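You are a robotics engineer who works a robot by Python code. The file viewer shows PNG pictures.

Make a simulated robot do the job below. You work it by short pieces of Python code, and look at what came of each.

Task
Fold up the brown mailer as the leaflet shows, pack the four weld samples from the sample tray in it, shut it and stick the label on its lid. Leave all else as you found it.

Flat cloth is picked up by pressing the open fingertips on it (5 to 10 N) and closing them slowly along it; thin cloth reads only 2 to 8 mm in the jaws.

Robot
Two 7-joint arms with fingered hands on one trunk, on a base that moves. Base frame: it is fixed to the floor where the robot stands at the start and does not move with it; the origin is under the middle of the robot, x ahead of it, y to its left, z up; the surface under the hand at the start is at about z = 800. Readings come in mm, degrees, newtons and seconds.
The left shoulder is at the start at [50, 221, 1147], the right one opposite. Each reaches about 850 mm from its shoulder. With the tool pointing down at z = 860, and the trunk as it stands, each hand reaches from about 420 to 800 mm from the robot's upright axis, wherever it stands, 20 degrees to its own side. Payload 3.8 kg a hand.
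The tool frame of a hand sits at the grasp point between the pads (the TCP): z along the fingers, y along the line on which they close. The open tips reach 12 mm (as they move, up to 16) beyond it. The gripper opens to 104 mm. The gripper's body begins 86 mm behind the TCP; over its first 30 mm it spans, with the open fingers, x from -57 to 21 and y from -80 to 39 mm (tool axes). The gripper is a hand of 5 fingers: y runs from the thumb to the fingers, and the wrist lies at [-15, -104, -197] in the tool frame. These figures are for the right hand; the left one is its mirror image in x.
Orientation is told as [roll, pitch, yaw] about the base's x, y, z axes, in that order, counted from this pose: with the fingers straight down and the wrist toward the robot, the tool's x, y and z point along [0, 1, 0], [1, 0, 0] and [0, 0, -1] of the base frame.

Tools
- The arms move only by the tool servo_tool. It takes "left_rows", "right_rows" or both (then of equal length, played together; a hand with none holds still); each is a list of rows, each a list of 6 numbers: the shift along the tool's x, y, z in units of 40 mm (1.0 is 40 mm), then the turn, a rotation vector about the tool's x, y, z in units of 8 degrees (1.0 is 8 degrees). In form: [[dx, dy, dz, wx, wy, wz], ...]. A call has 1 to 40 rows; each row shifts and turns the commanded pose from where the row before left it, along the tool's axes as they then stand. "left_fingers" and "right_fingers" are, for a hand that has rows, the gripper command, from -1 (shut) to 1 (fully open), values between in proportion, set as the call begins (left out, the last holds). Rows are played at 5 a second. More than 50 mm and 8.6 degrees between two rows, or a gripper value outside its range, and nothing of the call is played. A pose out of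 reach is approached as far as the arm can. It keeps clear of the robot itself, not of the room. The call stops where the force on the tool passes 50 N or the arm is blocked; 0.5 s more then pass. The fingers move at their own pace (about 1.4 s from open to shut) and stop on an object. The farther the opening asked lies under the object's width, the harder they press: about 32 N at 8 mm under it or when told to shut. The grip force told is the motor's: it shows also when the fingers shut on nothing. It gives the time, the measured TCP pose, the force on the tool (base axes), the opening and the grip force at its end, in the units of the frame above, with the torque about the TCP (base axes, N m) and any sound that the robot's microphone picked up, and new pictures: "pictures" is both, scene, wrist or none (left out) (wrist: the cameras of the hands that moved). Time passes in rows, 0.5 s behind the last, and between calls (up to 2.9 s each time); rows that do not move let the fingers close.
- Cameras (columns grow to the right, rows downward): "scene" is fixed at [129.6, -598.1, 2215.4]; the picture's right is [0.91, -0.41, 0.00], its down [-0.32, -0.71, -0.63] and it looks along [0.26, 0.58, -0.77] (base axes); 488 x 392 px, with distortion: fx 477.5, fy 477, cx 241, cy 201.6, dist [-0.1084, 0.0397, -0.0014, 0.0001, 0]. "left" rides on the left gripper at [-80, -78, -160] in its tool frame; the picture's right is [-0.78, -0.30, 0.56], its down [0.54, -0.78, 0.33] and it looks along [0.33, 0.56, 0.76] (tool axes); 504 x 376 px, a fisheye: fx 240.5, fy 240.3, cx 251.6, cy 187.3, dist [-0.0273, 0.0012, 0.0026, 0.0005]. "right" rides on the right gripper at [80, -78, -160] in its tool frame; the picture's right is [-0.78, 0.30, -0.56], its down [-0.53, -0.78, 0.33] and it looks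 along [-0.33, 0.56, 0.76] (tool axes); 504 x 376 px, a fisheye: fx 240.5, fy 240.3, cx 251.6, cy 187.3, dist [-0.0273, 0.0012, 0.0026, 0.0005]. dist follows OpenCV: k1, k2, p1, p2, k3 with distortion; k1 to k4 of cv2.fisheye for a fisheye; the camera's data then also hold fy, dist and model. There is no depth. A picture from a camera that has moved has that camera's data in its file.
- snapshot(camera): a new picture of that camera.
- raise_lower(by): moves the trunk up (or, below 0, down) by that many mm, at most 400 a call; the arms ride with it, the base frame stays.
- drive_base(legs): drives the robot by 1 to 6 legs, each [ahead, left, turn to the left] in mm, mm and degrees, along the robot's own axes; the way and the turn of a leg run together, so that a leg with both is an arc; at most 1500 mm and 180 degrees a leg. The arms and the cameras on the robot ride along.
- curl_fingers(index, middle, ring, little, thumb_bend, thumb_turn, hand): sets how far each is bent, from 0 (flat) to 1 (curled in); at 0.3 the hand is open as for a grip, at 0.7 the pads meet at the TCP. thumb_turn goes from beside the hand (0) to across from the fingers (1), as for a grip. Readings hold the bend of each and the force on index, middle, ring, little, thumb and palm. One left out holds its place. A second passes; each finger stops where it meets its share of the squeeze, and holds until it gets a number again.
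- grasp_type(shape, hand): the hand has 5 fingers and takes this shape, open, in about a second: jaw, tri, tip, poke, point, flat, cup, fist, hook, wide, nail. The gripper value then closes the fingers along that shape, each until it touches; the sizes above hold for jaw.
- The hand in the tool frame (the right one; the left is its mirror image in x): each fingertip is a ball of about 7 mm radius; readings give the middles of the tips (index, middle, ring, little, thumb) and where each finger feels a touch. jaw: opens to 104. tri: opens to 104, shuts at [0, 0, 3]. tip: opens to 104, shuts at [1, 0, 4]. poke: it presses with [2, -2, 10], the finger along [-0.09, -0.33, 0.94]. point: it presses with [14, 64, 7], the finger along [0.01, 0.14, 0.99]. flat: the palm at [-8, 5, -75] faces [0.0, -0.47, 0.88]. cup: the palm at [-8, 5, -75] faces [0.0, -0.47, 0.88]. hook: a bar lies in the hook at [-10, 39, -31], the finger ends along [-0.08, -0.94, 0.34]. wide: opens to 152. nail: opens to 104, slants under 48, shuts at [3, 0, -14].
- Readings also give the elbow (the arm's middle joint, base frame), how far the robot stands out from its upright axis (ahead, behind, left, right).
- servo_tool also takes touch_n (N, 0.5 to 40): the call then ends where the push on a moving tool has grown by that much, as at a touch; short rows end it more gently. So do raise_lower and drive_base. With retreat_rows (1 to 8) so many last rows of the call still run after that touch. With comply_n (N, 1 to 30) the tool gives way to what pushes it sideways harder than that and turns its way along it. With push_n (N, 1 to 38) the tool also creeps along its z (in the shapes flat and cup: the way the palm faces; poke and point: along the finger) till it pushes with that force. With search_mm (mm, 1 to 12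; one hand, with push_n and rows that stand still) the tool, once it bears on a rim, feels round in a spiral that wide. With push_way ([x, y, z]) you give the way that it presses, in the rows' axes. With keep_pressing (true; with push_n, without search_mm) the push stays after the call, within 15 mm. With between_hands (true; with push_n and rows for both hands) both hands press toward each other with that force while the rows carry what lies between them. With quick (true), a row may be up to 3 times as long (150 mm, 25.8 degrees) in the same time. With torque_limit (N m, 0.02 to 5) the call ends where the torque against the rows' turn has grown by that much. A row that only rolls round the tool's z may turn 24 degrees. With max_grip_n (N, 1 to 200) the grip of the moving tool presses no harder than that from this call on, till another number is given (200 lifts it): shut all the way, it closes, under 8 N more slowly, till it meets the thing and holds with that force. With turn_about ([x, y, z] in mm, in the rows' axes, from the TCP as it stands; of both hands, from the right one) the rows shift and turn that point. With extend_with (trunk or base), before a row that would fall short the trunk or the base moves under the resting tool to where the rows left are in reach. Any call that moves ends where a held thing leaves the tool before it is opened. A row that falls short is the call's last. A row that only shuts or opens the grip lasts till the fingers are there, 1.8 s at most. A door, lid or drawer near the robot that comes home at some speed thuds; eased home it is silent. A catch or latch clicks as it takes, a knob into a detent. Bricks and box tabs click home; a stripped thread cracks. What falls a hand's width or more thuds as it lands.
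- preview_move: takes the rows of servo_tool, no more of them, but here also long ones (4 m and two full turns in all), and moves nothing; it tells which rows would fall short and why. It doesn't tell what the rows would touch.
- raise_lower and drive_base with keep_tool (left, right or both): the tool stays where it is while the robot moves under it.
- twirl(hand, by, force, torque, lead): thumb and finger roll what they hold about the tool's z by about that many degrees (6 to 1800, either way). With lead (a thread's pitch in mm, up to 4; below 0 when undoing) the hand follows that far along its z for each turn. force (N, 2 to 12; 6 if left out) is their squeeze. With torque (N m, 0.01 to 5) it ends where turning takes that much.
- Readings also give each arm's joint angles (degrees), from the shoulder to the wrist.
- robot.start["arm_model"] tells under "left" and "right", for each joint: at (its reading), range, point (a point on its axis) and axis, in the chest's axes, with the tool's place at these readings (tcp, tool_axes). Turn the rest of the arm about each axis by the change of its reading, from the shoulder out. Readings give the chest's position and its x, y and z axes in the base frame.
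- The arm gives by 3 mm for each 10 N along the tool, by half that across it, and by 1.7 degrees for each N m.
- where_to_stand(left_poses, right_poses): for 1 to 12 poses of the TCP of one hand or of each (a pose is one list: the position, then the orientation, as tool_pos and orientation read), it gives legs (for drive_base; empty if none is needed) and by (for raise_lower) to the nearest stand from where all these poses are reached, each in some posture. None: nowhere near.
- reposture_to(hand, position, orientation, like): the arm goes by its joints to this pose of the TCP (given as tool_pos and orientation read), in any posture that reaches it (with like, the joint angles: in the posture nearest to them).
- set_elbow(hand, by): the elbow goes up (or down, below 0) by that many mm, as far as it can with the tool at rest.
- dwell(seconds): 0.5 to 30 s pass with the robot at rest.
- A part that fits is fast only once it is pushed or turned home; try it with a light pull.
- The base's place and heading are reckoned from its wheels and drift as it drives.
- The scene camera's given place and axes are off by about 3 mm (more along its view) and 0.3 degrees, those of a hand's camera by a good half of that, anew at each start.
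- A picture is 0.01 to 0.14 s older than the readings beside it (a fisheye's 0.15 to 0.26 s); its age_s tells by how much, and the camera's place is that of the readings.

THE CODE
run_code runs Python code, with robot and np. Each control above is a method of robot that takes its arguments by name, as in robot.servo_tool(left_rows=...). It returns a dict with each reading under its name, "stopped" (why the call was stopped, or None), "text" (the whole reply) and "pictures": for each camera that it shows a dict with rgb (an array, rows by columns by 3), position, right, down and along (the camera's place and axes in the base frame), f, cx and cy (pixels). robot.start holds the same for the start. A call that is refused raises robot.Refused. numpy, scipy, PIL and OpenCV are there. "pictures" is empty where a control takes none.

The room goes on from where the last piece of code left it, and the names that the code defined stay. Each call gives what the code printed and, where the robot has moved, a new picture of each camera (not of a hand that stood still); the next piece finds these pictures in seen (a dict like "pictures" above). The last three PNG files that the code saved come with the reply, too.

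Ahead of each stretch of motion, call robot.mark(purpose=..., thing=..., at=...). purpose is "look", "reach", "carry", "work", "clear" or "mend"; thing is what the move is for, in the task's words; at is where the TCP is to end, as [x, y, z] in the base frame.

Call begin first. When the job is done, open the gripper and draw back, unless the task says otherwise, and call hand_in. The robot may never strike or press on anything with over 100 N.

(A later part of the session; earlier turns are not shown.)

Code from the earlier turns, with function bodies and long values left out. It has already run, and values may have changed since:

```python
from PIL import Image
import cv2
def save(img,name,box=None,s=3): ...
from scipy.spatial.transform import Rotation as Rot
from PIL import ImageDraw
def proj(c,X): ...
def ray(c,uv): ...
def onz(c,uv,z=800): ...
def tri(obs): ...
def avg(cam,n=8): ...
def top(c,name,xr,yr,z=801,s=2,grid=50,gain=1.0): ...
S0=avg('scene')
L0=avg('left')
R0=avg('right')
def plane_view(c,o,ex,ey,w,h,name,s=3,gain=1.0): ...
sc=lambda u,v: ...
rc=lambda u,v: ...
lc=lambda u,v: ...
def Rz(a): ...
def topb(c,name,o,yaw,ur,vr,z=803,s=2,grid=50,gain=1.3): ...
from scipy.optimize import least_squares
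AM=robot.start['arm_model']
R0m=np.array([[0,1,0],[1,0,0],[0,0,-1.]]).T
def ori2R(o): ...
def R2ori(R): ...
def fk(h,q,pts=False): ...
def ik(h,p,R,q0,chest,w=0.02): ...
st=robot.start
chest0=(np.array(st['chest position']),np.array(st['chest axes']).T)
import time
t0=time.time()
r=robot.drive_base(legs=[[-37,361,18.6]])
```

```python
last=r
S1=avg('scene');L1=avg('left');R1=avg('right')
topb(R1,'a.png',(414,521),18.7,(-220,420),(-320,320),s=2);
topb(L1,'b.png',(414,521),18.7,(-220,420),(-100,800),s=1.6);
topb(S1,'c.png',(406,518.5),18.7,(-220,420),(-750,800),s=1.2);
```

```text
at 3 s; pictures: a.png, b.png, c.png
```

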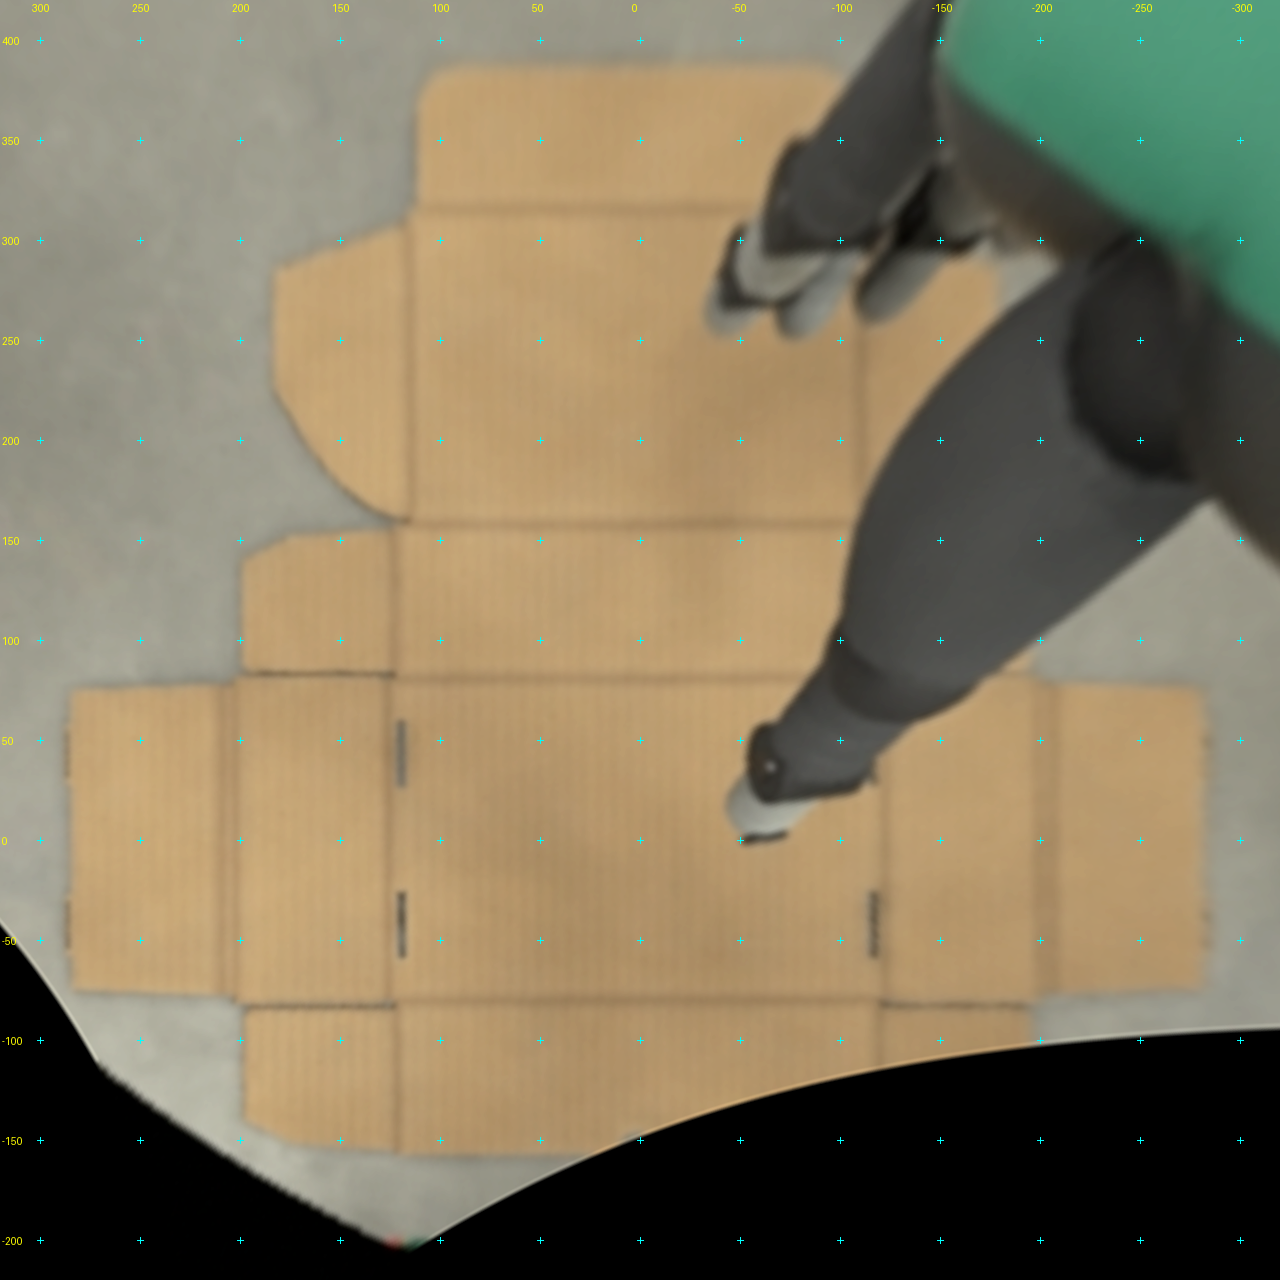

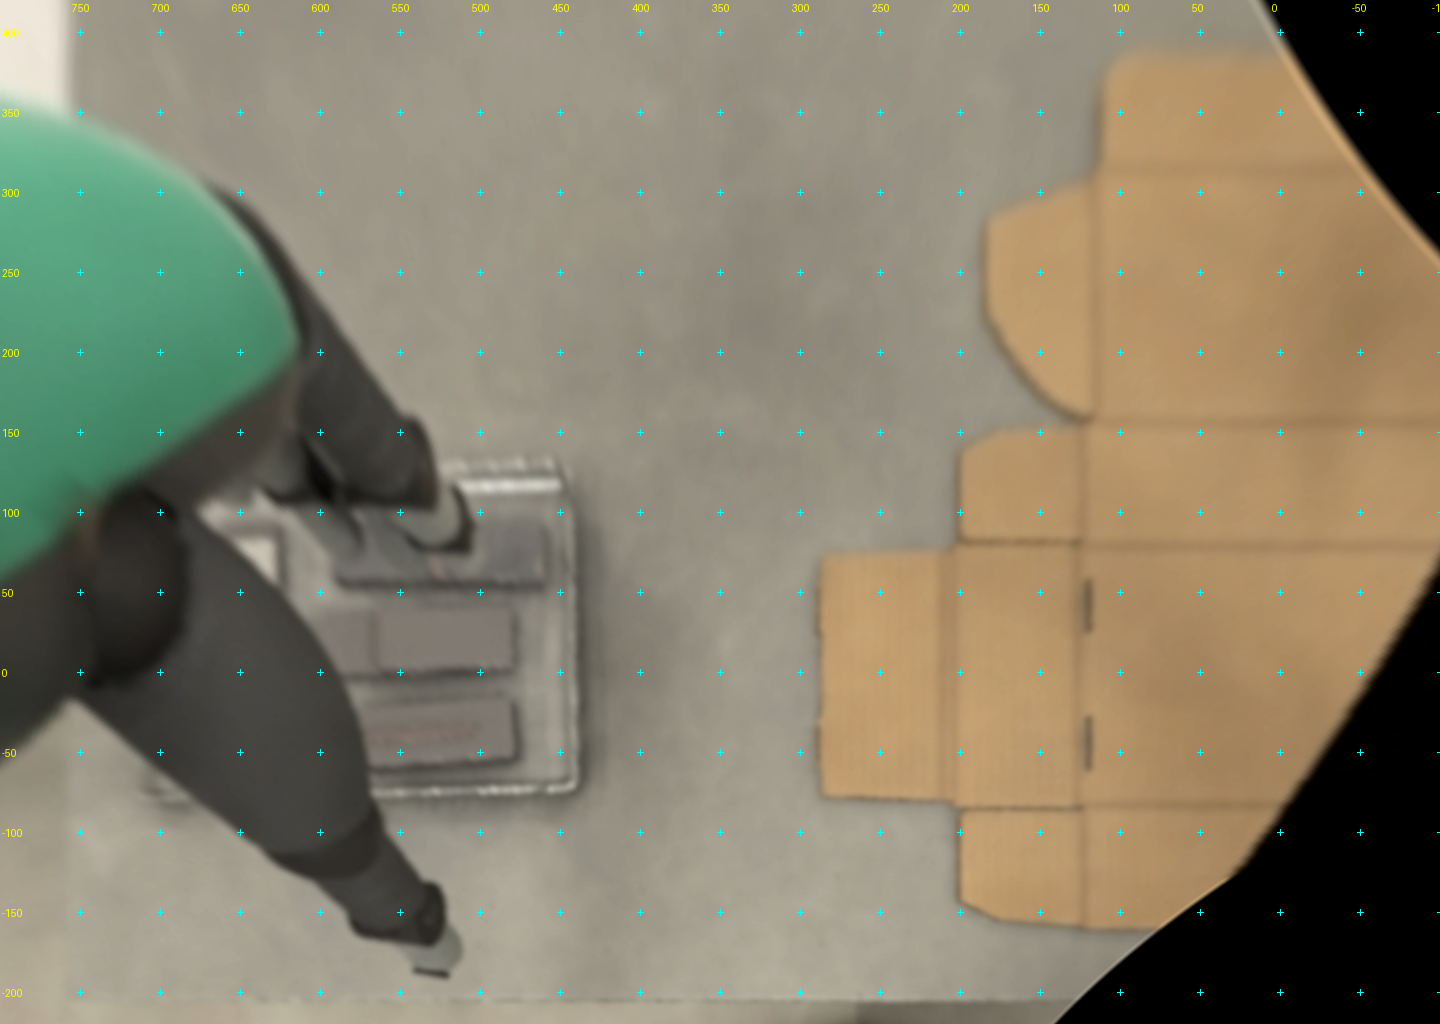

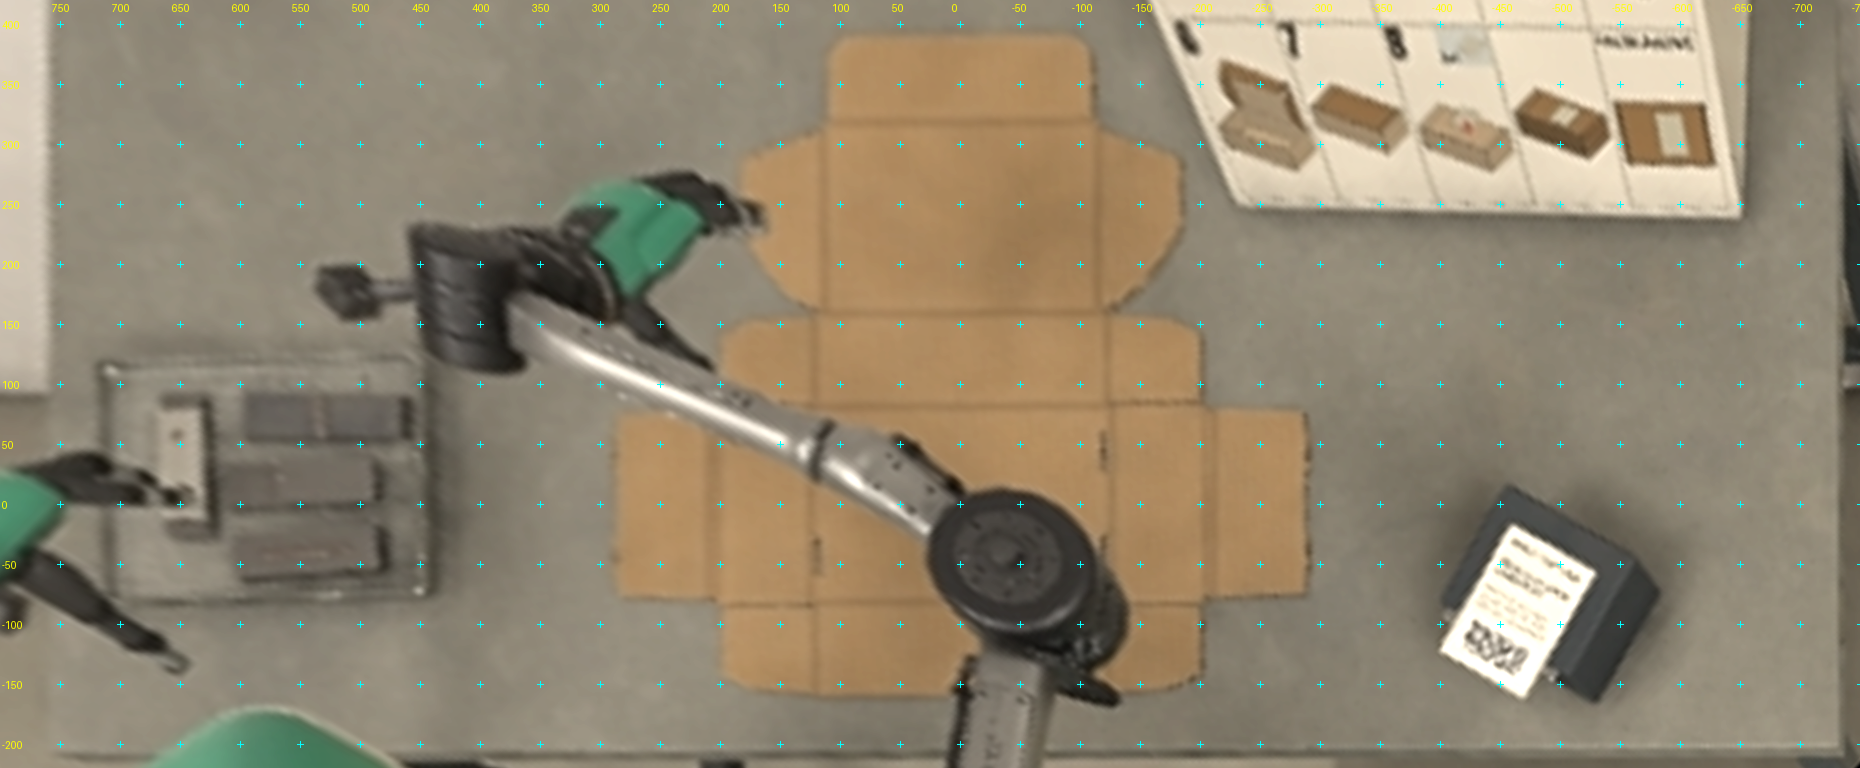

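```python
from scipy.spatial.transform import Slerp
YAW=18.7; Bm=Rz(YAW); O=np.array([413.7,521.9,800.])
def W(p): return O+Bm@np.asarray(p,float)
def Bp(p): return Bm.T@(np.asarray(p,float)-O)
def Rb(yaw,tilt=0,roll=0): return ori2R([roll,-tilt,yaw])
def ang(R):
    o=R2ori(R);return np.round([o[2],-o[1],o[0]],1)
def cur(h,r=None):
    r=r or last
    return Bp(r[h+'_tool_pos']),Bm.T@ori2R(r[h+'_orientation'])
def tips(h,r=None):
    r=r or last;p,R=cur(h,r);return p+np.array(r[h+'_fingertips'])@R.T
def rodr(a,t):
    K=np.array([[0,-a[2],a[1]],[a[2],0,-a[0]],[-a[1],a[0],0]]);return np.eye(3)+np.sin(t)*K+(1-np.cos(t))*K@K
_M={h:(np.array([np.array(a)/np.linalg.norm(a) for a in AM[h]['axis']]),np.array(AM[h]['point']),np.array(AM[h]['at']),np.array(AM[h]['tcp']),Rot.from_matrix(np.array(AM[h]['tool_axes']).T).as_matrix(),np.array(AM[h]['range'])) for h in AM}
def fkj(h,q):
    A,Pt,at,tcp,TA,rg=_M[h];R=np.eye(3);t=np.zeros(3);ps=[];ax=[]
    for i in range(7):
        ps.append(R@Pt[i]+t);ax.append(R@A[i]);Ri=rodr(A[i],np.radians(q[i]-at[i]))
        t=R@(Pt[i]-Ri@Pt[i])+t;R=R@Ri
    T=R@tcp+t;ps=np.array(ps);ax=np.array(ax)
    return T,R@TA,np.r_[np.cross(ax,T-ps).T,200*ax.T]*np.pi/180,ps
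def chest(dz=0,r=None):
    r=r or last
    return Bp(r['chest position'])+[0,0,dz],Bm.T@np.array(r['chest axes']).T
QN={'left':np.array([15,35,25,100,30,-75,0.]),'right':np.array([15,35,-25,100,-30,-75,0.])}
def ik2(h,p,R,q0=None,dz=0,it=60,pull=0.1):
    cp,cR=chest(dz);pl=cR.T@(p-cp);Rl=cR.T@R;rg=_M[h][5]
    q=np.array(QN[h] if q0 is None else q0,float)
    for k in range(it):
        T,RR,J,ps=fkj(h,q)
        e=np.r_[pl-T,200*Rot.from_matrix(Rl@RR.T).as_rotvec()]
        Ji=J.T@np.linalg.inv(J@J.T+0.05*np.eye(6))
        dq=Ji@e
        if k<it-15:
            mid=rg.mean(1);hw=(rg[:,1]-rg[:,0])/2
            g=pull*(QN[h]-q)*0.3-8*((q-mid)/hw)**7
            dq+=(np.eye(7)-Ji@J)@g
        dq*=min(1,15/ (np.abs(dq).max()+1e-9))
        q=np.clip(q+dq,rg[:,0]+2,rg[:,1]-2)
    T,RR,J,ps=fkj(h,q)
    e=np.r_[pl-T,200*Rot.from_matrix(Rl@RR.T).as_rotvec()]
    return q,np.linalg.norm(e),cp+ps@cR.T
def test(h,p,R,dz=0):
    q,e,ps=ik2(h,np.array(p,float),R,dz=dz);print(h,np.round(p),ang(R),'err %.0f'%e,np.round(q),'elbow',np.round(ps[3]),'wrist',np.round(ps[5]))
print(chest())
for dz in [0,-70]:
    print('dz',dz)
    test('right',(-5,-55,12),Rb(85),dz)
    test('right',(-5,-55,12),Rb(60),dz)
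    test('left',(-135,70,25),Rb(0,30),dz)
    test('left',(-135,70,25),Rb(-20,30),dz)
    test('left',(215,140,25),Rb(-43,30),dz)
    test('left',(0,260,25),Rb(-90,30),dz)
    test('left',(0,260,25),Rb(-60,30),dz)
    test('left',(120,175,25),Rb(-70,30),dz)
    test('left',(0,60,60),Rb(-90,0),dz)
```

```text
(array([-5.22918586e+02,  2.68675041e-01,  3.52200000e+02]), array([[ 9.90025641e-01,  6.64972167e-03,  1.40944279e-01],
       [-6.66703244e-03,  9.99955380e-01,  1.20703109e-05],
       [-1.40900000e-01, -9.00000000e-04,  9.90000000e-01]]))
dz 0
right [ -5 -55  12] [85. -0.  0.] err 0 [ 43.  11. -24.  81.  56. -90. -57.] elbow [-298. -269.  126.] wrist [   1. -160.  209.]
right [ -5 -55  12] [60. -0.  0.] err 0 [ 35.  12. -23.  94.  43. -83. -32.] elbow [-331. -274.  103.] wrist [ -44. -153.  209.]
left [-135   70   25] [ 0. 30.  0.] err 0 [-21.   8. -32. 136. -46. -48.  39.] elbow [-604.  247.   81.] wrist [-324.   85.  144.]
left [-135   70   25] [-20.  30.  -0.] err 0 [-24.  11. -18. 138.  -3. -38.   2.] elbow [-610.  266.   86.] wrist [-308.  149.  144.]
left [215 140  25] [-43.  30.  -0.] err 0 [ 59.   3.   8.  37.  58. -53. -75.] elbow [-237.  240.  186.] wrist [ 87. 280. 144.]
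left [  0 260  25] [-90.  30.   0.] err 0 [  46.   27.   -0.   52.   88. -105.  -94.] elbow [-299.  351.  158.] wrist [ 15. 449. 144.]
left [  0 260  25] [-60.  30.   0.] err 0 [ 21.  21.  15.  86.  81. -83. -71.] elbow [-391.  333.   91.] wrist [-81. 431. 144.]
left [120 175  25] [-70.  30.   0.] err 0 [ 57.  11.  10.  40.  66. -84. -89.] elbow [-248.  278.  179.] wrist [ 69. 358. 144.]
left [ 0 60 60] [-90.  -0.   0.] err 0 [ 50.  15. -26.  82.  64. -95. -56.] elbow [-273.  283.  151.] wrist [ 15. 165. 257.]
dz -70
right [ -5 -55  12] [85. -0.  0.] err 0 [ 49.  14. -25.  86.  61. -95. -49.] elbow [-277. -281.   79.] wrist [   1. -160.  209.]
right [ -5 -55  12] [60. -0.  0.] err 0 [ 42.  14. -23.  98.  47. -90. -26.] elbow [-304. -281.   54.] wrist [ -44. -153.  209.]
left [-135   70   25] [ 0. 30.  0.] err 23 [-12.  12. -37. 142. -41. -65.  34.] elbow [-559.  264.   -3.] wrist [-320.   81.  130.]
left [-135   70   25] [-20.  30.  -0.] err 59 [-17.  15. -21. 142.  -4. -53.   8.] elbow [-577.  287.    7.] wrist [-297.  147.  110.]
left [215 140  25] [-43.  30.  -0.] err 0 [ 58.   5.   3.  50.  56. -58. -60.] elbow [-239.  248.  114.] wrist [ 87. 280. 144.]
left [  0 260  25] [-90.  30.   0.] err 0 [  47.   31.   -2.   62.   95. -106.  -83.] elbow [-301.  368.   99.] wrist [ 15. 449. 144.]
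left [  0 260  25] [-60.  30.   0.] err 0 [ 24.  25.  15.  93.  83. -85. -61.] elbow [-382.  352.   34.] wrist [-81. 431. 144.]
left [120 175  25] [-70.  30.   0.] err 0 [ 56.  13.   6.  52.  70. -87. -77.] elbow [-250.  286.  109.] wrist [ 70. 358. 144.]
left [ 0 60 60] [-90.  -0.   0.] err 0 [ 57.  18. -28.  84.  70. -99. -49.] elbow [-251.  294.  112.] wrist [ 15. 165. 257.]
at 3 s; pictures: none, as the robot has not moved
```

```python
def mkrows(p0,R0_,keys,step=30,astep=7,n=None,smooth=0):
    # keys: list of (p,R) or (p,R,step)
    ps=[np.array(p0,float)];Rs=[R0_];cost=[0]
    for k in keys:
        p=np.array(k[0],float);R=k[1];s=k[2] if len(k)>2 else step
        d=np.linalg.norm(p-ps[-1]);a=np.degrees(np.linalg.norm(Rot.from_matrix(Rs[-1].T@R).as_rotvec()))
        cost.append(cost[-1]+max(d/s,a/astep,1e-3));ps.append(p);Rs.append(R)
    N=n or int(np.ceil(cost[-1]-1e-6))
    ts=np.minimum(np.linspace(0,cost[-1],N+1),cost[-1]);ps=np.array(ps)
    PP=np.stack([np.interp(ts,cost,ps[:,i]) for i in range(3)],1)
    RR=Slerp(cost,Rot.from_matrix(np.array(Rs)))(ts).as_matrix()
    for _ in range(smooth):
        PP[1:-1]=0.25*PP[:-2]+0.5*PP[1:-1]+0.25*PP[2:]
    return poses2rows(PP,RR),PP,RR
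def poses2rows(PP,RR):
    return [np.r_[RR[i].T@(PP[i+1]-PP[i])/40,np.degrees(Rot.from_matrix(RR[i].T@RR[i+1]).as_rotvec())/8].round(5).tolist() for i in range(len(PP)-1)]
def show(r,hs=('left','right')):
    print('t',r['t'],'stopped',r['stopped'])
    for h in hs:
        p,R=cur(h,r)
        print(h,np.round(p,1),ang(R),'F',np.round(Bm.T@np.array(r[h+'_ft_force']),1),'gap',r[h+'_finger_gap'],'ff',r[h+'_finger forces'],'q',np.round(r[h+'_joint angles']).astype(int).tolist())
    for l in r['text'].split('\n'):
        if any(w in l.lower() for w in ['sound','click','thud','short','mean','heard']): print('  !',l)
def plan(left=None,right=None,step=30,astep=7,smooth=0):
    K={h:k for h,k in (('left',left),('right',right)) if k}
    n=max(len(mkrows(*cur(h),k,step,astep)[0]) for h,k in K.items())
    return {h+'_rows':mkrows(*cur(h),k,step,astep,n,smooth)[0] for h,k in K.items()}
def prev(left=None,right=None,**kw):
    a=plan(left,right,**kw);print(len(list(a.values())[0]),'rows:',robot.preview_move(**a)['text'])
def go(left=None,right=None,step=30,astep=7,smooth=0,lf=None,rf=None,hold=0,quiet=False,**kw):
    global last
    a=plan(left,right,step,astep,smooth)
    for k in a: a[k]=a[k]+[[0]*6]*hold
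    if lf is not None:a['left_fingers']=lf
    if rf is not None:a['right_fingers']=rf
    last=robot.servo_tool(**a,**kw)
    if not quiet: show(last,[k[:-5] for k in a if k.endswith('rows')])
    return last
def mark(pu,th,p): robot.mark(purpose=pu,thing=th,at=np.round(W(p)).tolist())
pR=np.array([-5,-55,120.]);RR_=Rb(80)
qt,e,_=ik2('right',pR,RR_);print(qt,e)
q0=np.array(last['right_joint angles']);cp,cR=chest()
for s in np.linspace(0,1,11):
    T,R,J,ps=fkj('right',q0+(qt-q0)*s);print(np.round(cp+cR@T),np.round(cp+cR@ps[5]),np.round(cp+cR@ps[3]))
prev(right=[(pR,RR_),((-5,-55,12),RR_)])
```

```text
[ 52.04804015  15.27291206 -25.58863057  89.78471795  62.0664102
 -96.42522312 -40.92853764] 2.2664175724822132e-13
[ 50.  34. 203.] [-55.  20. 401.] [-196. -267.  321.]
[  2. 135. 221.] [-51.  10. 399.] [-199. -268.  304.]
[-36. 201. 301.] [-46.  -1. 397.] [-202. -270.  286.]
[-33. 208. 408.] [-41. -15. 393.] [-207. -272.  269.]
[ 18. 159. 494.] [-35. -31. 387.] [-212. -273.  252.]
[ 98.  77. 515.] [-29. -48. 380.] [-219. -275.  236.]
[172.  -4. 462.] [-23. -68. 371.] [-227. -278.  220.]
[204. -56. 355.] [-18. -89. 361.] [-236. -280.  204.]
[177. -70. 238.] [ -13. -111.  348.] [-245. -282.  189.]
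[100. -61. 153.] [ -10. -135.  333.] [-256. -285.  174.]
[ -5. -55. 120.] [  -8. -160.  317.] [-268. -287.  160.]
16 rows: right hand would fall short: row 9, 10, 11, 12, 13 (row 9: joint 7 at its end (1 is at the shoulder); short by 10.0 mm and 6.0 degrees; another posture of the arm reaches the last pose; with extend_with the robot looks for a place from which the rows are in reach)
right fingertips at the last pose, as now bent (base frame): [[413.0, 524.0, 810.0], [429.0, 528.0, 809.0], [446.0, 530.0, 813.0], [461.0, 531.0, 832.0], [436.0, 409.0, 811.0]]
at 3 s; pictures: scene
```

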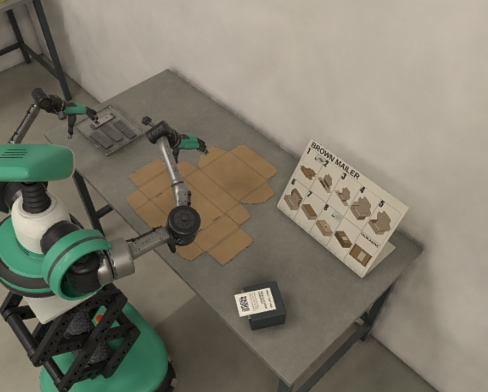

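```python
mark('reach','brown mailer',pR)
try:
    last=robot.reposture_to(hand='right',position=W(pR).tolist(),orientation=R2ori(Bm@RR_).tolist(),like=qt.tolist())
    show(last)
except robot.Refused as e: print('refused',e)
```

```text
t 8.0 stopped None
left [-139.4  434.3  195.9] [-0.4 -0.  -0.1] F [-0.3  0.4  0.5] gap 103.8 ff [0.0, 0.0, 0.1, 0.1, 0.0, 0.1] q [-4, 52, 44, 126, 64, -96, 6]
right [ -5.9 -55.2 120. ] [80.  -0.1  0.1] F [ 0.1 -0.1  0.2] gap 103.6 ff [0.1, 0.0, 0.0, 0.0, 0.0, 0.0] q [52, 15, -26, 90, 62, -96, -41]
at 8 s; pictures: scene, right
```

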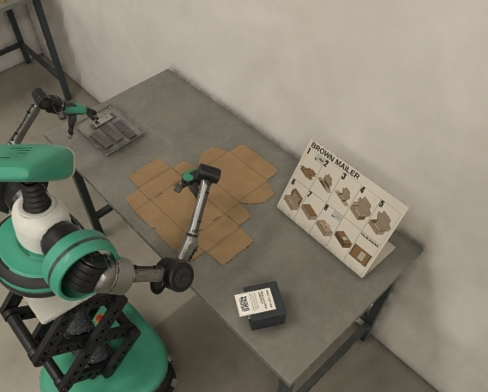

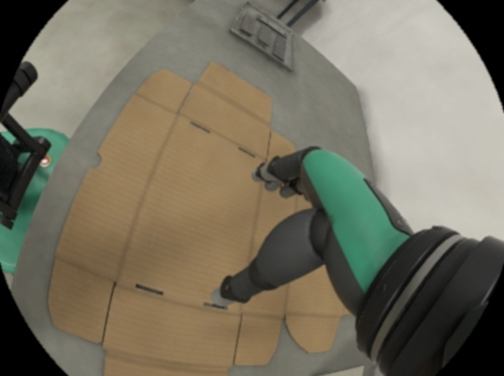

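```python
mark('reach','front wall of the mailer',(-135,62,60))
last=robot.grasp_type(shape='nail',hand='left')
print(last['left_fingertips'],last['left_finger_gap'],last['left_bend'])
RL=Rb(-12,20);RH=Rb(82,1)
kl=[((-138,200,130),Rb(-8,12)),((-138,62,62),RL)]
kr=[((-3,-52,24),RH)]
prev(left=kl,right=kr)
go(left=kl,right=kr,lf=-0.2,smooth=2)
print(last['left_fingertips'],last['left_finger_gap'],last['left_bend'])
print(tips('left').round(1));print(tips('right').round(1))
```

```text
[[1.5, 57.3, 2.4], [9.5, -2.7, -46.0], [25.0, -7.1, -54.1], [35.7, -8.8, -55.3], [-0.1, -59.7, 1.5]] 97.6 [0.31, 0.92, 0.93, 0.92, 0.33, 0.97]
14 rows: left hand would fall short: row 5, 6, 7, 8, 9, 10, 11, 12, 13, 14 (row 5: joint 4 at its end (1 is at the shoulder); short by 11.0 mm and 1.0 degrees; another posture of the arm reaches the last pose; with extend_with the robot looks for a place from which the rows are in reach)
left fingertips at the last pose, as now bent (base frame): [[318.0, 542.0, 880.0], [244.0, 542.0, 905.0], [236.0, 558.0, 910.0], [232.0, 568.0, 913.0], [209.0, 529.0, 840.0]]
right fingertips at the last pose, as now bent (base frame): [[412.0, 528.0, 823.0], [429.0, 532.0, 822.0], [445.0, 536.0, 826.0], [461.0, 536.0, 845.0], [440.0, 414.0, 822.0]]
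t 10.6 stopped None
left [-134.   307.   159.6] [-4.7  6.4 -0.4] F [0.5 0.  0.3] gap 40.7 ff [0.0, 0.0, 0.1, 0.1, 0.0, 0.0] q [-7, 46, 29, 144, 51, -87, 20]
right [ -4.3 -55.1  84.8] [80.5  0.2 -0.2] F [ 0.3 -0.   0.1] gap 103.6 ff [0.0, 0.0, 0.0, 0.0, 0.0, 0.0] q [49, 16, -27, 88, 61, -93, -44]
  ! left hand out of reach, approached as far as the arm can: row 5 (row 5: joint 4 at its end (1 is at the shoulder); short by 10.0 mm and 1.0 degrees)
[[-1.5, 25.4, -14.3], [8.2, -4.8, -46.7], [25.3, -7.2, -56.3], [35.6, -8.8, -62.3], [-0.7, -28.9, -15.0]] 40.7 [0.66, 0.93, 0.95, 0.96, 0.41, 1.0]
[[-110.5  303.6  176.7]
 [-143.2  316.3  205.4]
 [-145.2  333.7  214.6]
 [-146.6  344.1  220.3]
 [-164.3  308.8  171.3]]
[[  -0.2    2.9   82.2]
 [  16.6    1.1   81. ]
 [  33.5   -0.9   84.7]
 [  47.7   -6.   104.1]
 [ -14.5 -113.3   82.4]]
at 11 s; pictures: scene, right, left
```

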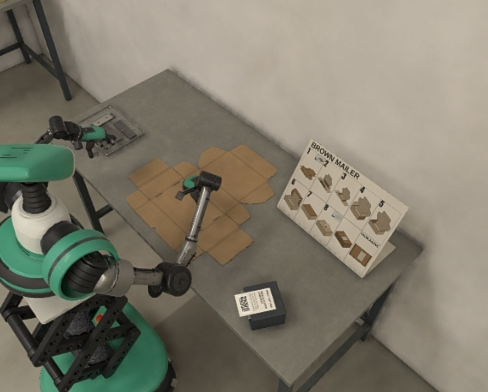

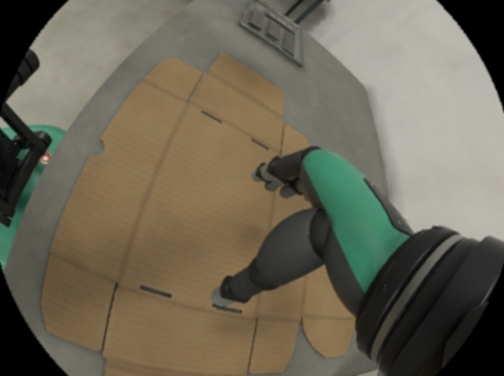

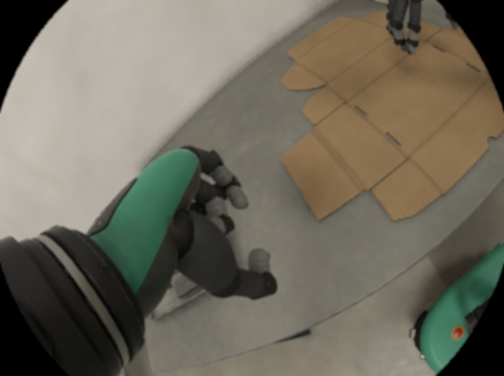

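```python
L2=avg('left',6)
def toolpix(c,h,pt,r=None):
    p,R=cur(h,r);return proj(c,W(p+R@np.array(pt,float)))
box=(160,130,310,320);s=8
I=Image.fromarray(L2['rgb']).crop(box).resize(((box[2]-box[0])*s,(box[3]-box[1])*s),Image.BICUBIC);D=ImageDraw.Draw(I)
I=Image.fromarray(np.clip(np.array(I)*1.6,0,255).astype(np.uint8));D=ImageDraw.Draw(I)
def dot(uv,col,t=None):
    x=(uv[0]-box[0]+.5)*s;y=(uv[1]-box[1]+.5)*s;D.ellipse([x-3,y-3,x+3,y+3],fill=col)
    if t:D.text((x+4,y),t,fill=col)
for t in last['left_fingertips']: dot(toolpix(L2,'left',t),(255,0,0))
for y in range(-70,51,10):
    for z in range(-80,11,10):
        dot(toolpix(L2,'left',(0,y,z)),(0,255,255),'%d,%d'%(y,z) if (y%20==0 and z%20==0) else None)
I.save('a.png')
```

```text
at 11 s; pictures: a.png
```

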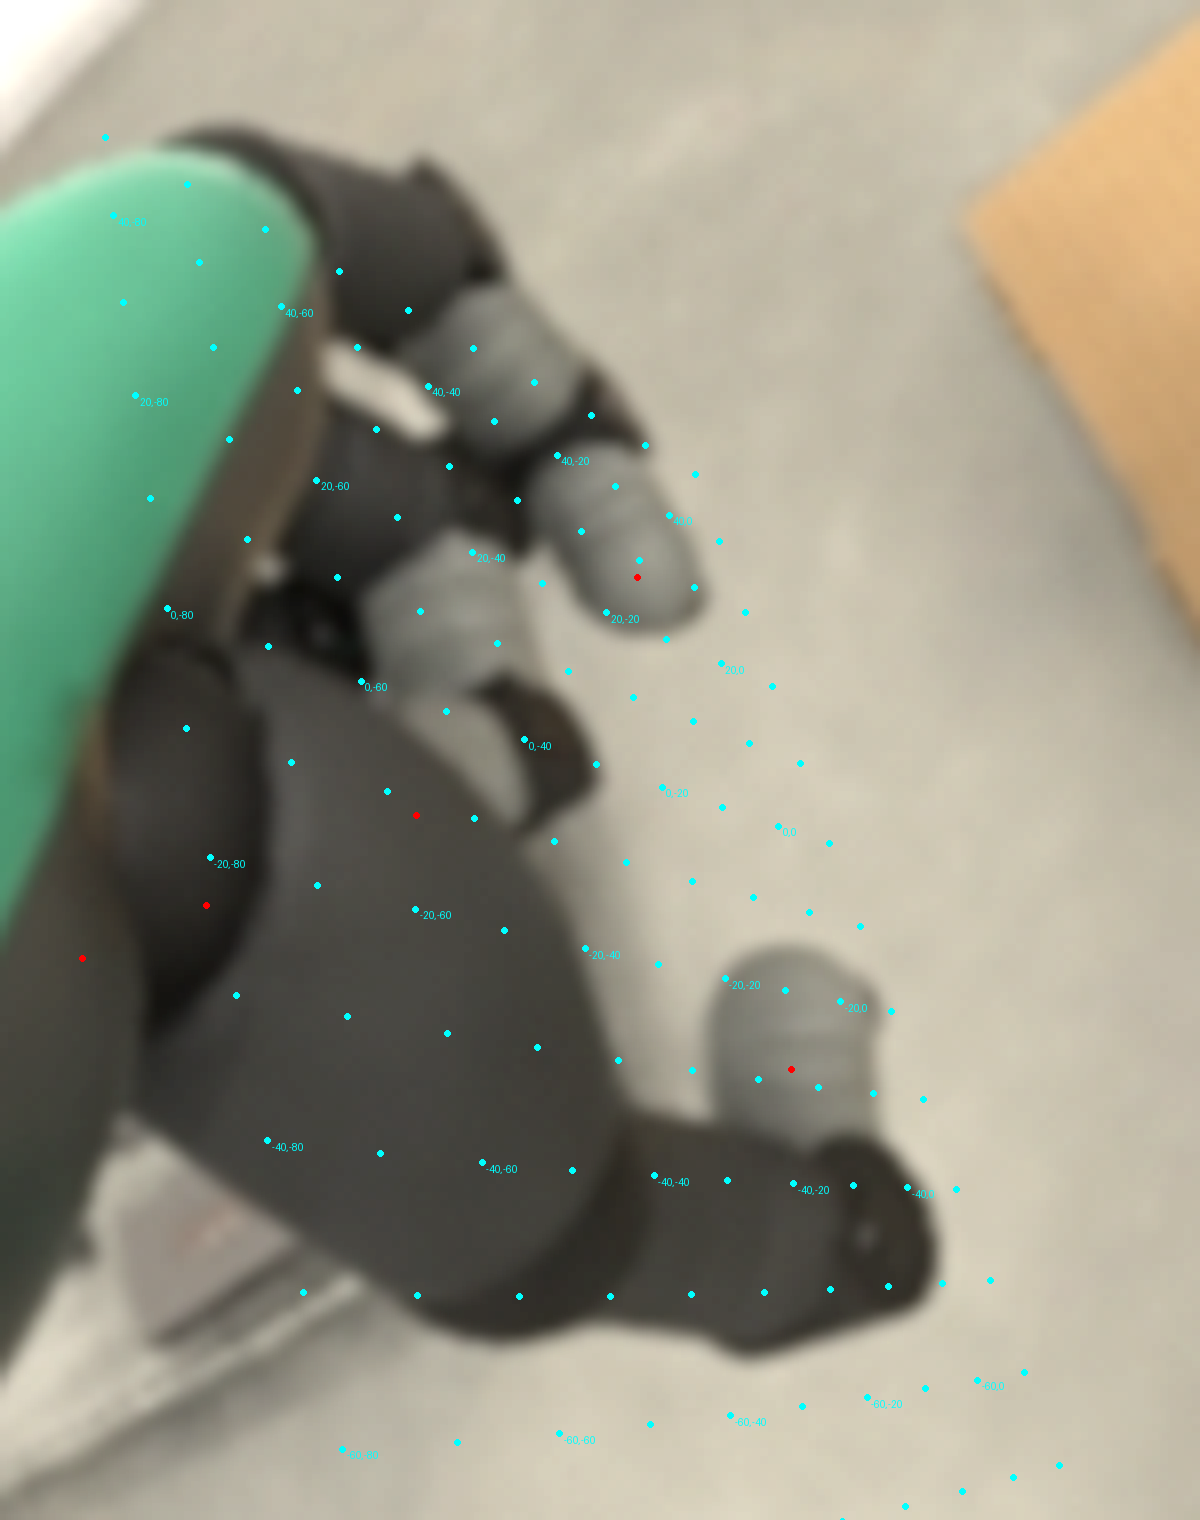

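```python
def go(left=None,right=None,step=30,astep=7,smooth=0,lf=None,rf=None,hold=0,quiet=False,check=True,**kw):
    global last
    a=plan(left,right,step,astep,smooth)
    if check:
        t=robot.preview_move(**a)['text']
        if 'fall short' in t and 'would fall short' in t: raise RuntimeError(t)
    for k in a: a[k]=a[k]+[[0]*6]*hold
    if lf is not None:a['left_fingers']=lf
    if rf is not None:a['right_fingers']=rf
    last=robot.servo_tool(**a,**kw)
    if not quiet: show(last,[k[:-5] for k in a if k.endswith('rows')])
    return last
NAIL=np.array([-0.7,-22,-5.5])
def at(pt,p,R): return (np.array(p,float)-R@np.array(pt,float),R)
RL=Rb(-3,15)
kl=[((-122,200,85),Rb(-4,10)),at(NAIL,(-168,62,14),RL)]
kr=[((-3,-52,22),RH)]
print(kl[-1][0])
prev(left=kl,right=kr,smooth=2)
```

```text
[-145.32056566   61.51238185   14.38142695]
10 rows: left hand would fall short: row 1, 2, 3, 4, 5, 6, 7, 8, 9, 10 (row 1: joint 4 at its end (1 is at the shoulder); short by 20.0 mm and 1.0 degrees; another posture of the arm reaches the last pose; with extend_with the robot looks for a place from which the rows are in reach)
left fingertips at the last pose, as now bent (base frame): [[276.0, 537.0, 835.0], [236.0, 537.0, 859.0], [227.0, 551.0, 867.0], [222.0, 561.0, 872.0], [224.0, 523.0, 822.0]]
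right fingertips at the last pose, as now bent (base frame): [[411.0, 529.0, 821.0], [427.0, 533.0, 820.0], [444.0, 537.0, 824.0], [459.0, 537.0, 843.0], [439.0, 415.0, 820.0]]
at 11 s; pictures: scene
```

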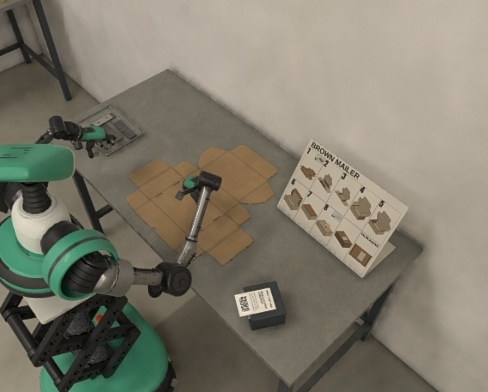

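```python
def prev(left=None,right=None,**kw):
    a=plan(left,right,**kw);t=robot.preview_move(**a)['text'].split('\n');print(len(list(a.values())[0]),'rows:',' | '.join(l[:260] for l in t if 'fingertips' not in l))
def qpath(h,keys,dz=0,smooth=0):
    rows,PP,RR=mkrows(*cur(h),keys,smooth=smooth);q=np.array(last[h+'_joint angles'])
    for p,R in zip(PP,RR):
        q,e,ps=ik2(h,p,R,q,dz,it=25,pull=0.02);print(np.round(p),ang(R),'e%.0f'%e,np.round(q),'d%.0f'%np.linalg.norm(ps[5]-ps[1]))
kl=[((-85,260,110),Rb(-4,4)),((-85,130,55),Rb(-3,8)),at(NAIL,(-168,62,14),RL)]
qpath('left',kl,smooth=2)
prev(left=kl,right=kr,smooth=2)
```

```text
[-134.  307.  160.] [-4.7  6.4 -0.4] e13 [ -8.  48.  30. 142.  52. -85.  21.] d260
[-117.  290.  142.] [-4.5  5.6 -0.3] e0 [ -5.  52.  20. 142.  48. -82.  26.] d262
[-101.  273.  125.] [-4.2  4.7 -0.1] e0 [  0.  55.  10. 139.  44. -80.  31.] d275
[-91. 252. 110.] [-4.   4.1  0. ] e0 [  7.  56.  -1. 137.  40. -80.  35.] d284
[-86. 228.  97.] [-3.8  5.   0. ] e0 [ 11.  54.  -9. 137.  34. -80.  38.] d285
[-85. 201.  85.] [-3.5  5.8  0. ] e0 [ 14.  50. -16. 137.  27. -81.  41.] d284
[-85. 174.  74.] [-3.3  6.6  0. ] e0 [ 16.  45. -22. 137.  20. -83.  42.] d286
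[-88. 148.  62.] [-3.1  7.5  0. ] e0 [ 17.  41. -28. 136.  13. -84.  43.] d289
[-96. 124.  50.] [-3.   8.8  0. ] e0 [ 15.  37. -32. 136.   5. -84.  45.] d289
[-110.  102.   38.] [-3.  10.9 -0. ] e0 [ 12.  34. -36. 137.  -3. -82.  46.] d285
[-127.   82.   26.] [-3.  12.9 -0. ] e0 [  8.  31. -40. 137. -13. -81.  47.] d283
[-145.   62.   14.] [-3. 15. -0.] e0 [  4.  28. -44. 137. -22. -78.  49.] d285
11 rows: every row is in reach
at 11 s; pictures: scene
```

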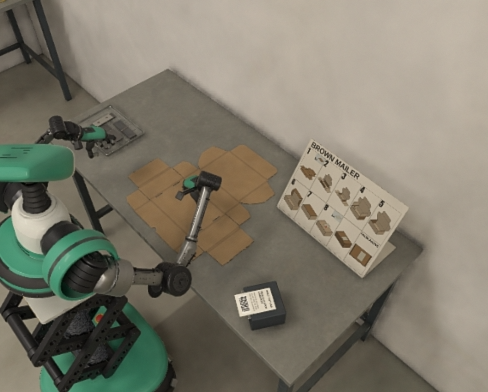

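```python
mark('reach','front wall of the mailer',kl[-1][0])
go(left=kl,right=kr,smooth=2)
mark('work','hold the mailer base down',(-3,-52,13))
go(right=[((-3,-52,6),RH)],step=4,touch_n=4)
print(tips('right').round(1))
```

```text
t 13.4 stopped None
left [-147.4   61.3   14.1] [-2.6 14.9  0. ] F [1.5 0.2 0.1] gap 41.5 ff [0.1, 0.0, 0.1, 0.0, 0.0, 0.0] q [7, 31, -47, 137, -21, -80, 53]
right [ -2.7 -51.3  21.6] [82.   0.8  0.2] F [ 0.7 -0.5 -0.3] gap 103.6 ff [0.0, 0.1, 0.1, 0.0, 0.0, 0.0] q [45, 15, -28, 83, 61, -86, -51]
t 14.8 stopped stopped in row 4 (right hand): the force on the tool changed by as much as was asked; the commanded pose now lies on the row's line, as far along as the tool got
right [ -1.9 -50.8  13.3] [82.   1.3 -0.3] F [-0.2  0.3  1.6] gap 103.7 ff [0.0, 1.0, 0.0, 0.0, 0.6, 0.1] q [44, 15, -29, 82, 61, -85, -52]
[[   0.8    7.4   11.8]
 [  17.5    6.    10.7]
 [  34.5    4.4   14.4]
 [  48.7   -0.7   33.8]
 [ -10.4 -109.2   10.4]]
at 15 s; pictures: scene, right, left
```

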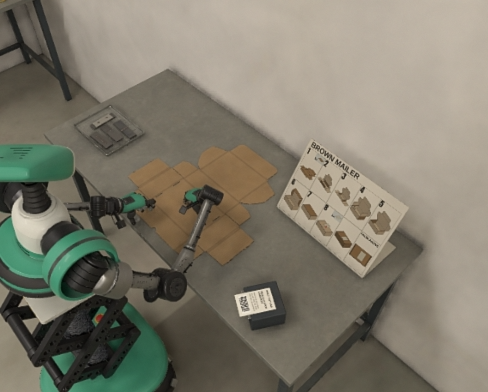

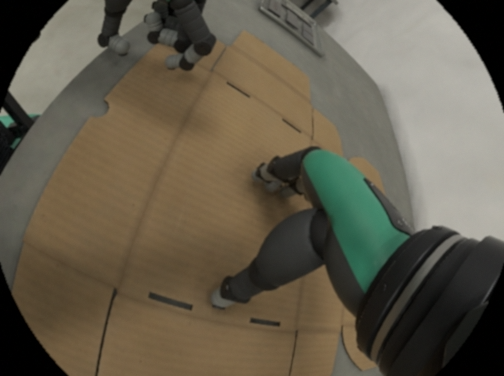

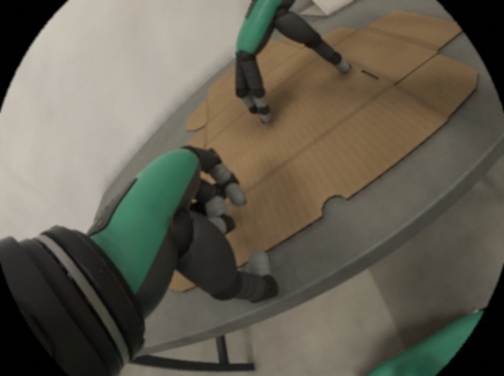

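```python
Z6=[0]*6
last=robot.servo_tool(right_rows=[Z6]*4,push_n=14,keep_pressing=True);show(last,['right'])
mark('reach','front wall of the mailer',at(NAIL,(-166,62,0),RL)[0])
go(left=[at(NAIL,(-166,62,-5),RL)],step=3,touch_n=2.5)
p,R=cur('left');print('nail',p+R@NAIL,tips('left')[[0,4]].round(1))
Rc=avg('right',4);Lc=avg('left',4)
save(Rc['rgb'],'a.png',(70,0,240,130),7)
topb(Lc,'b.png',O,YAW,(-220,100),(-250,150),s=3);
```

```text
t 16.1 stopped None
right [ -0.2 -49.5  11.7] [82.   1.9 -0.6] F [-1.9 -2.4 13.2] gap 98.4 ff [0.0, 8.7, 0.0, 0.0, 4.6, 0.1] q [44, 15, -28, 82, 61, -84, -53]
  ! left_mean force: [0.19, -0.02, -0.24]
  ! right_mean force: [-0.04, -1.71, 10.36]
t 18.1 stopped stopped in row 7 (left hand): the force on the tool changed by as much as was asked; the commanded pose now lies on the row's line, as far along as the tool got
left [-145.2   61.5    2.2] [-2.7 14.7 -0.1] F [-0.2 -0.3  1.5] gap 41.5 ff [0.1, 0.1, 0.0, 0.0, 1.3, 0.0] q [6, 31, -47, 135, -21, -78, 54]
nail [-167.92822108   61.89333009    1.9384715 ] [[-122.6   59.3   23.2]
 [-177.    62.3    9.4]]
at 18 s; pictures: scene, right, left, a.png, b.png
```

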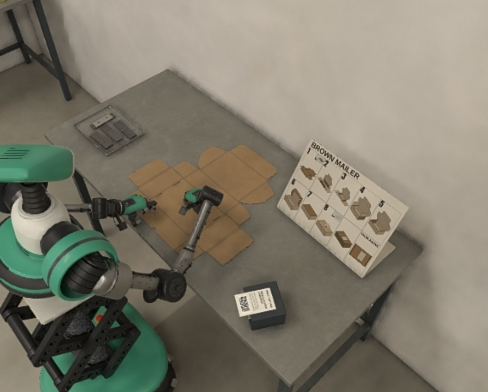

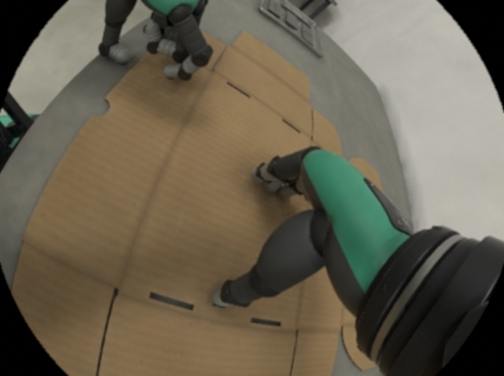

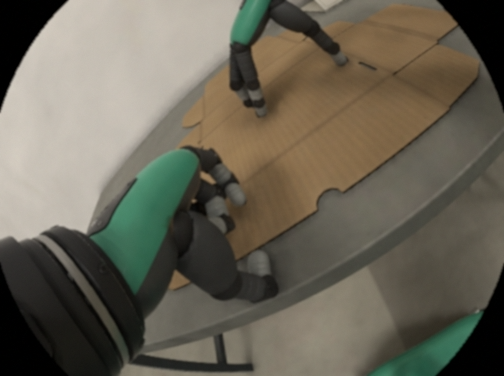

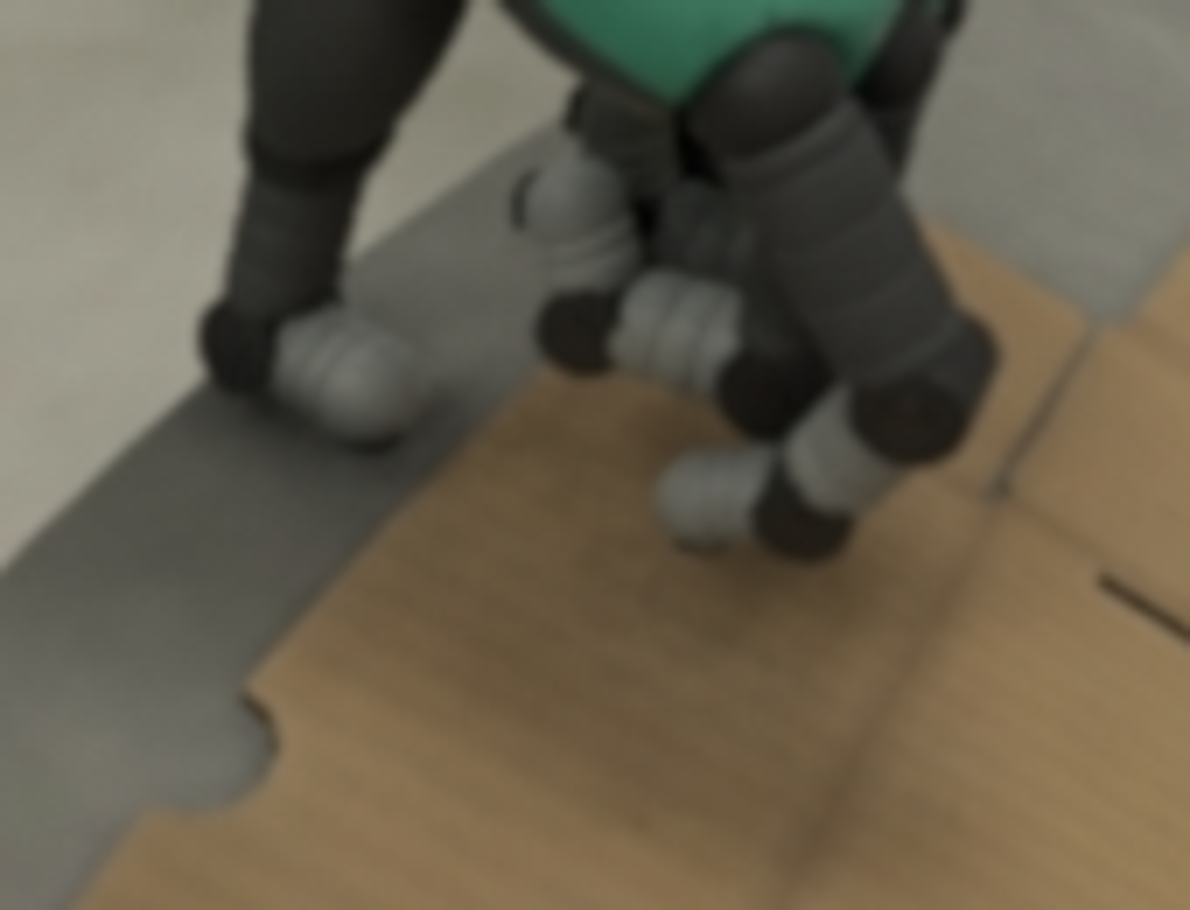

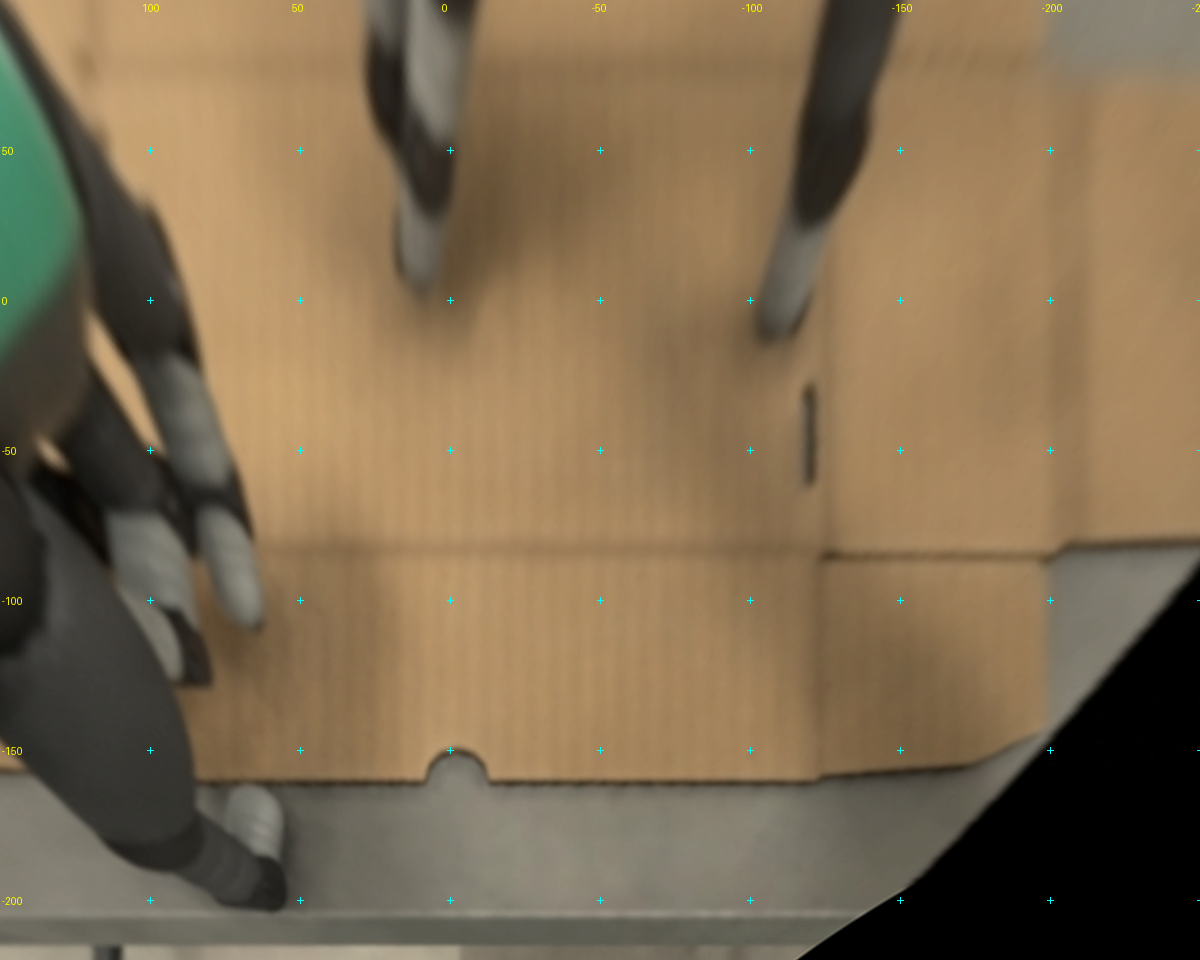

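```python
def rel(h,d,R=None):
    p,Rc=cur(h);return (p+np.array(d,float),Rc if R is None else R)
def tl(h,v): return (cur(h)[1].T@np.array(v,float)).tolist()
mark('work','front wall of the mailer',cur('left')[0]+[18,0,0])
go(left=[rel('left',(17,0,0))],step=2.5,push_n=2.5,push_way=tl('left',(0,0,-1)))
print(tips('left')[[0,4]].round(1)); show(last,['right'])
Rc=avg('right',4)
save(Rc['rgb'],'a.png',(70,0,240,130),7)
```

```text
t 20.2 stopped None
left [-129.7   61.5    2. ] [-2.6 14.5 -0.1] F [-6.8  1.7  2.2] gap 42.0 ff [0.1, 0.0, 0.0, 0.0, 7.6, 0.0] q [8, 30, -46, 133, -19, -77, 52]
[[-107.    59.3   22.9]
 [-162.9   61.4    9.1]]
t 20.2 stopped None
right [ -1.5 -49.6  11.7] [82.   1.5 -0.7] F [ 1.9 -1.2 13.1] gap 96.8 ff [0.1, 6.4, 0.0, 0.0, 6.3, 0.0] q [44, 15, -29, 82, 60, -84, -53]
at 20 s; pictures: scene, left, a.png
```

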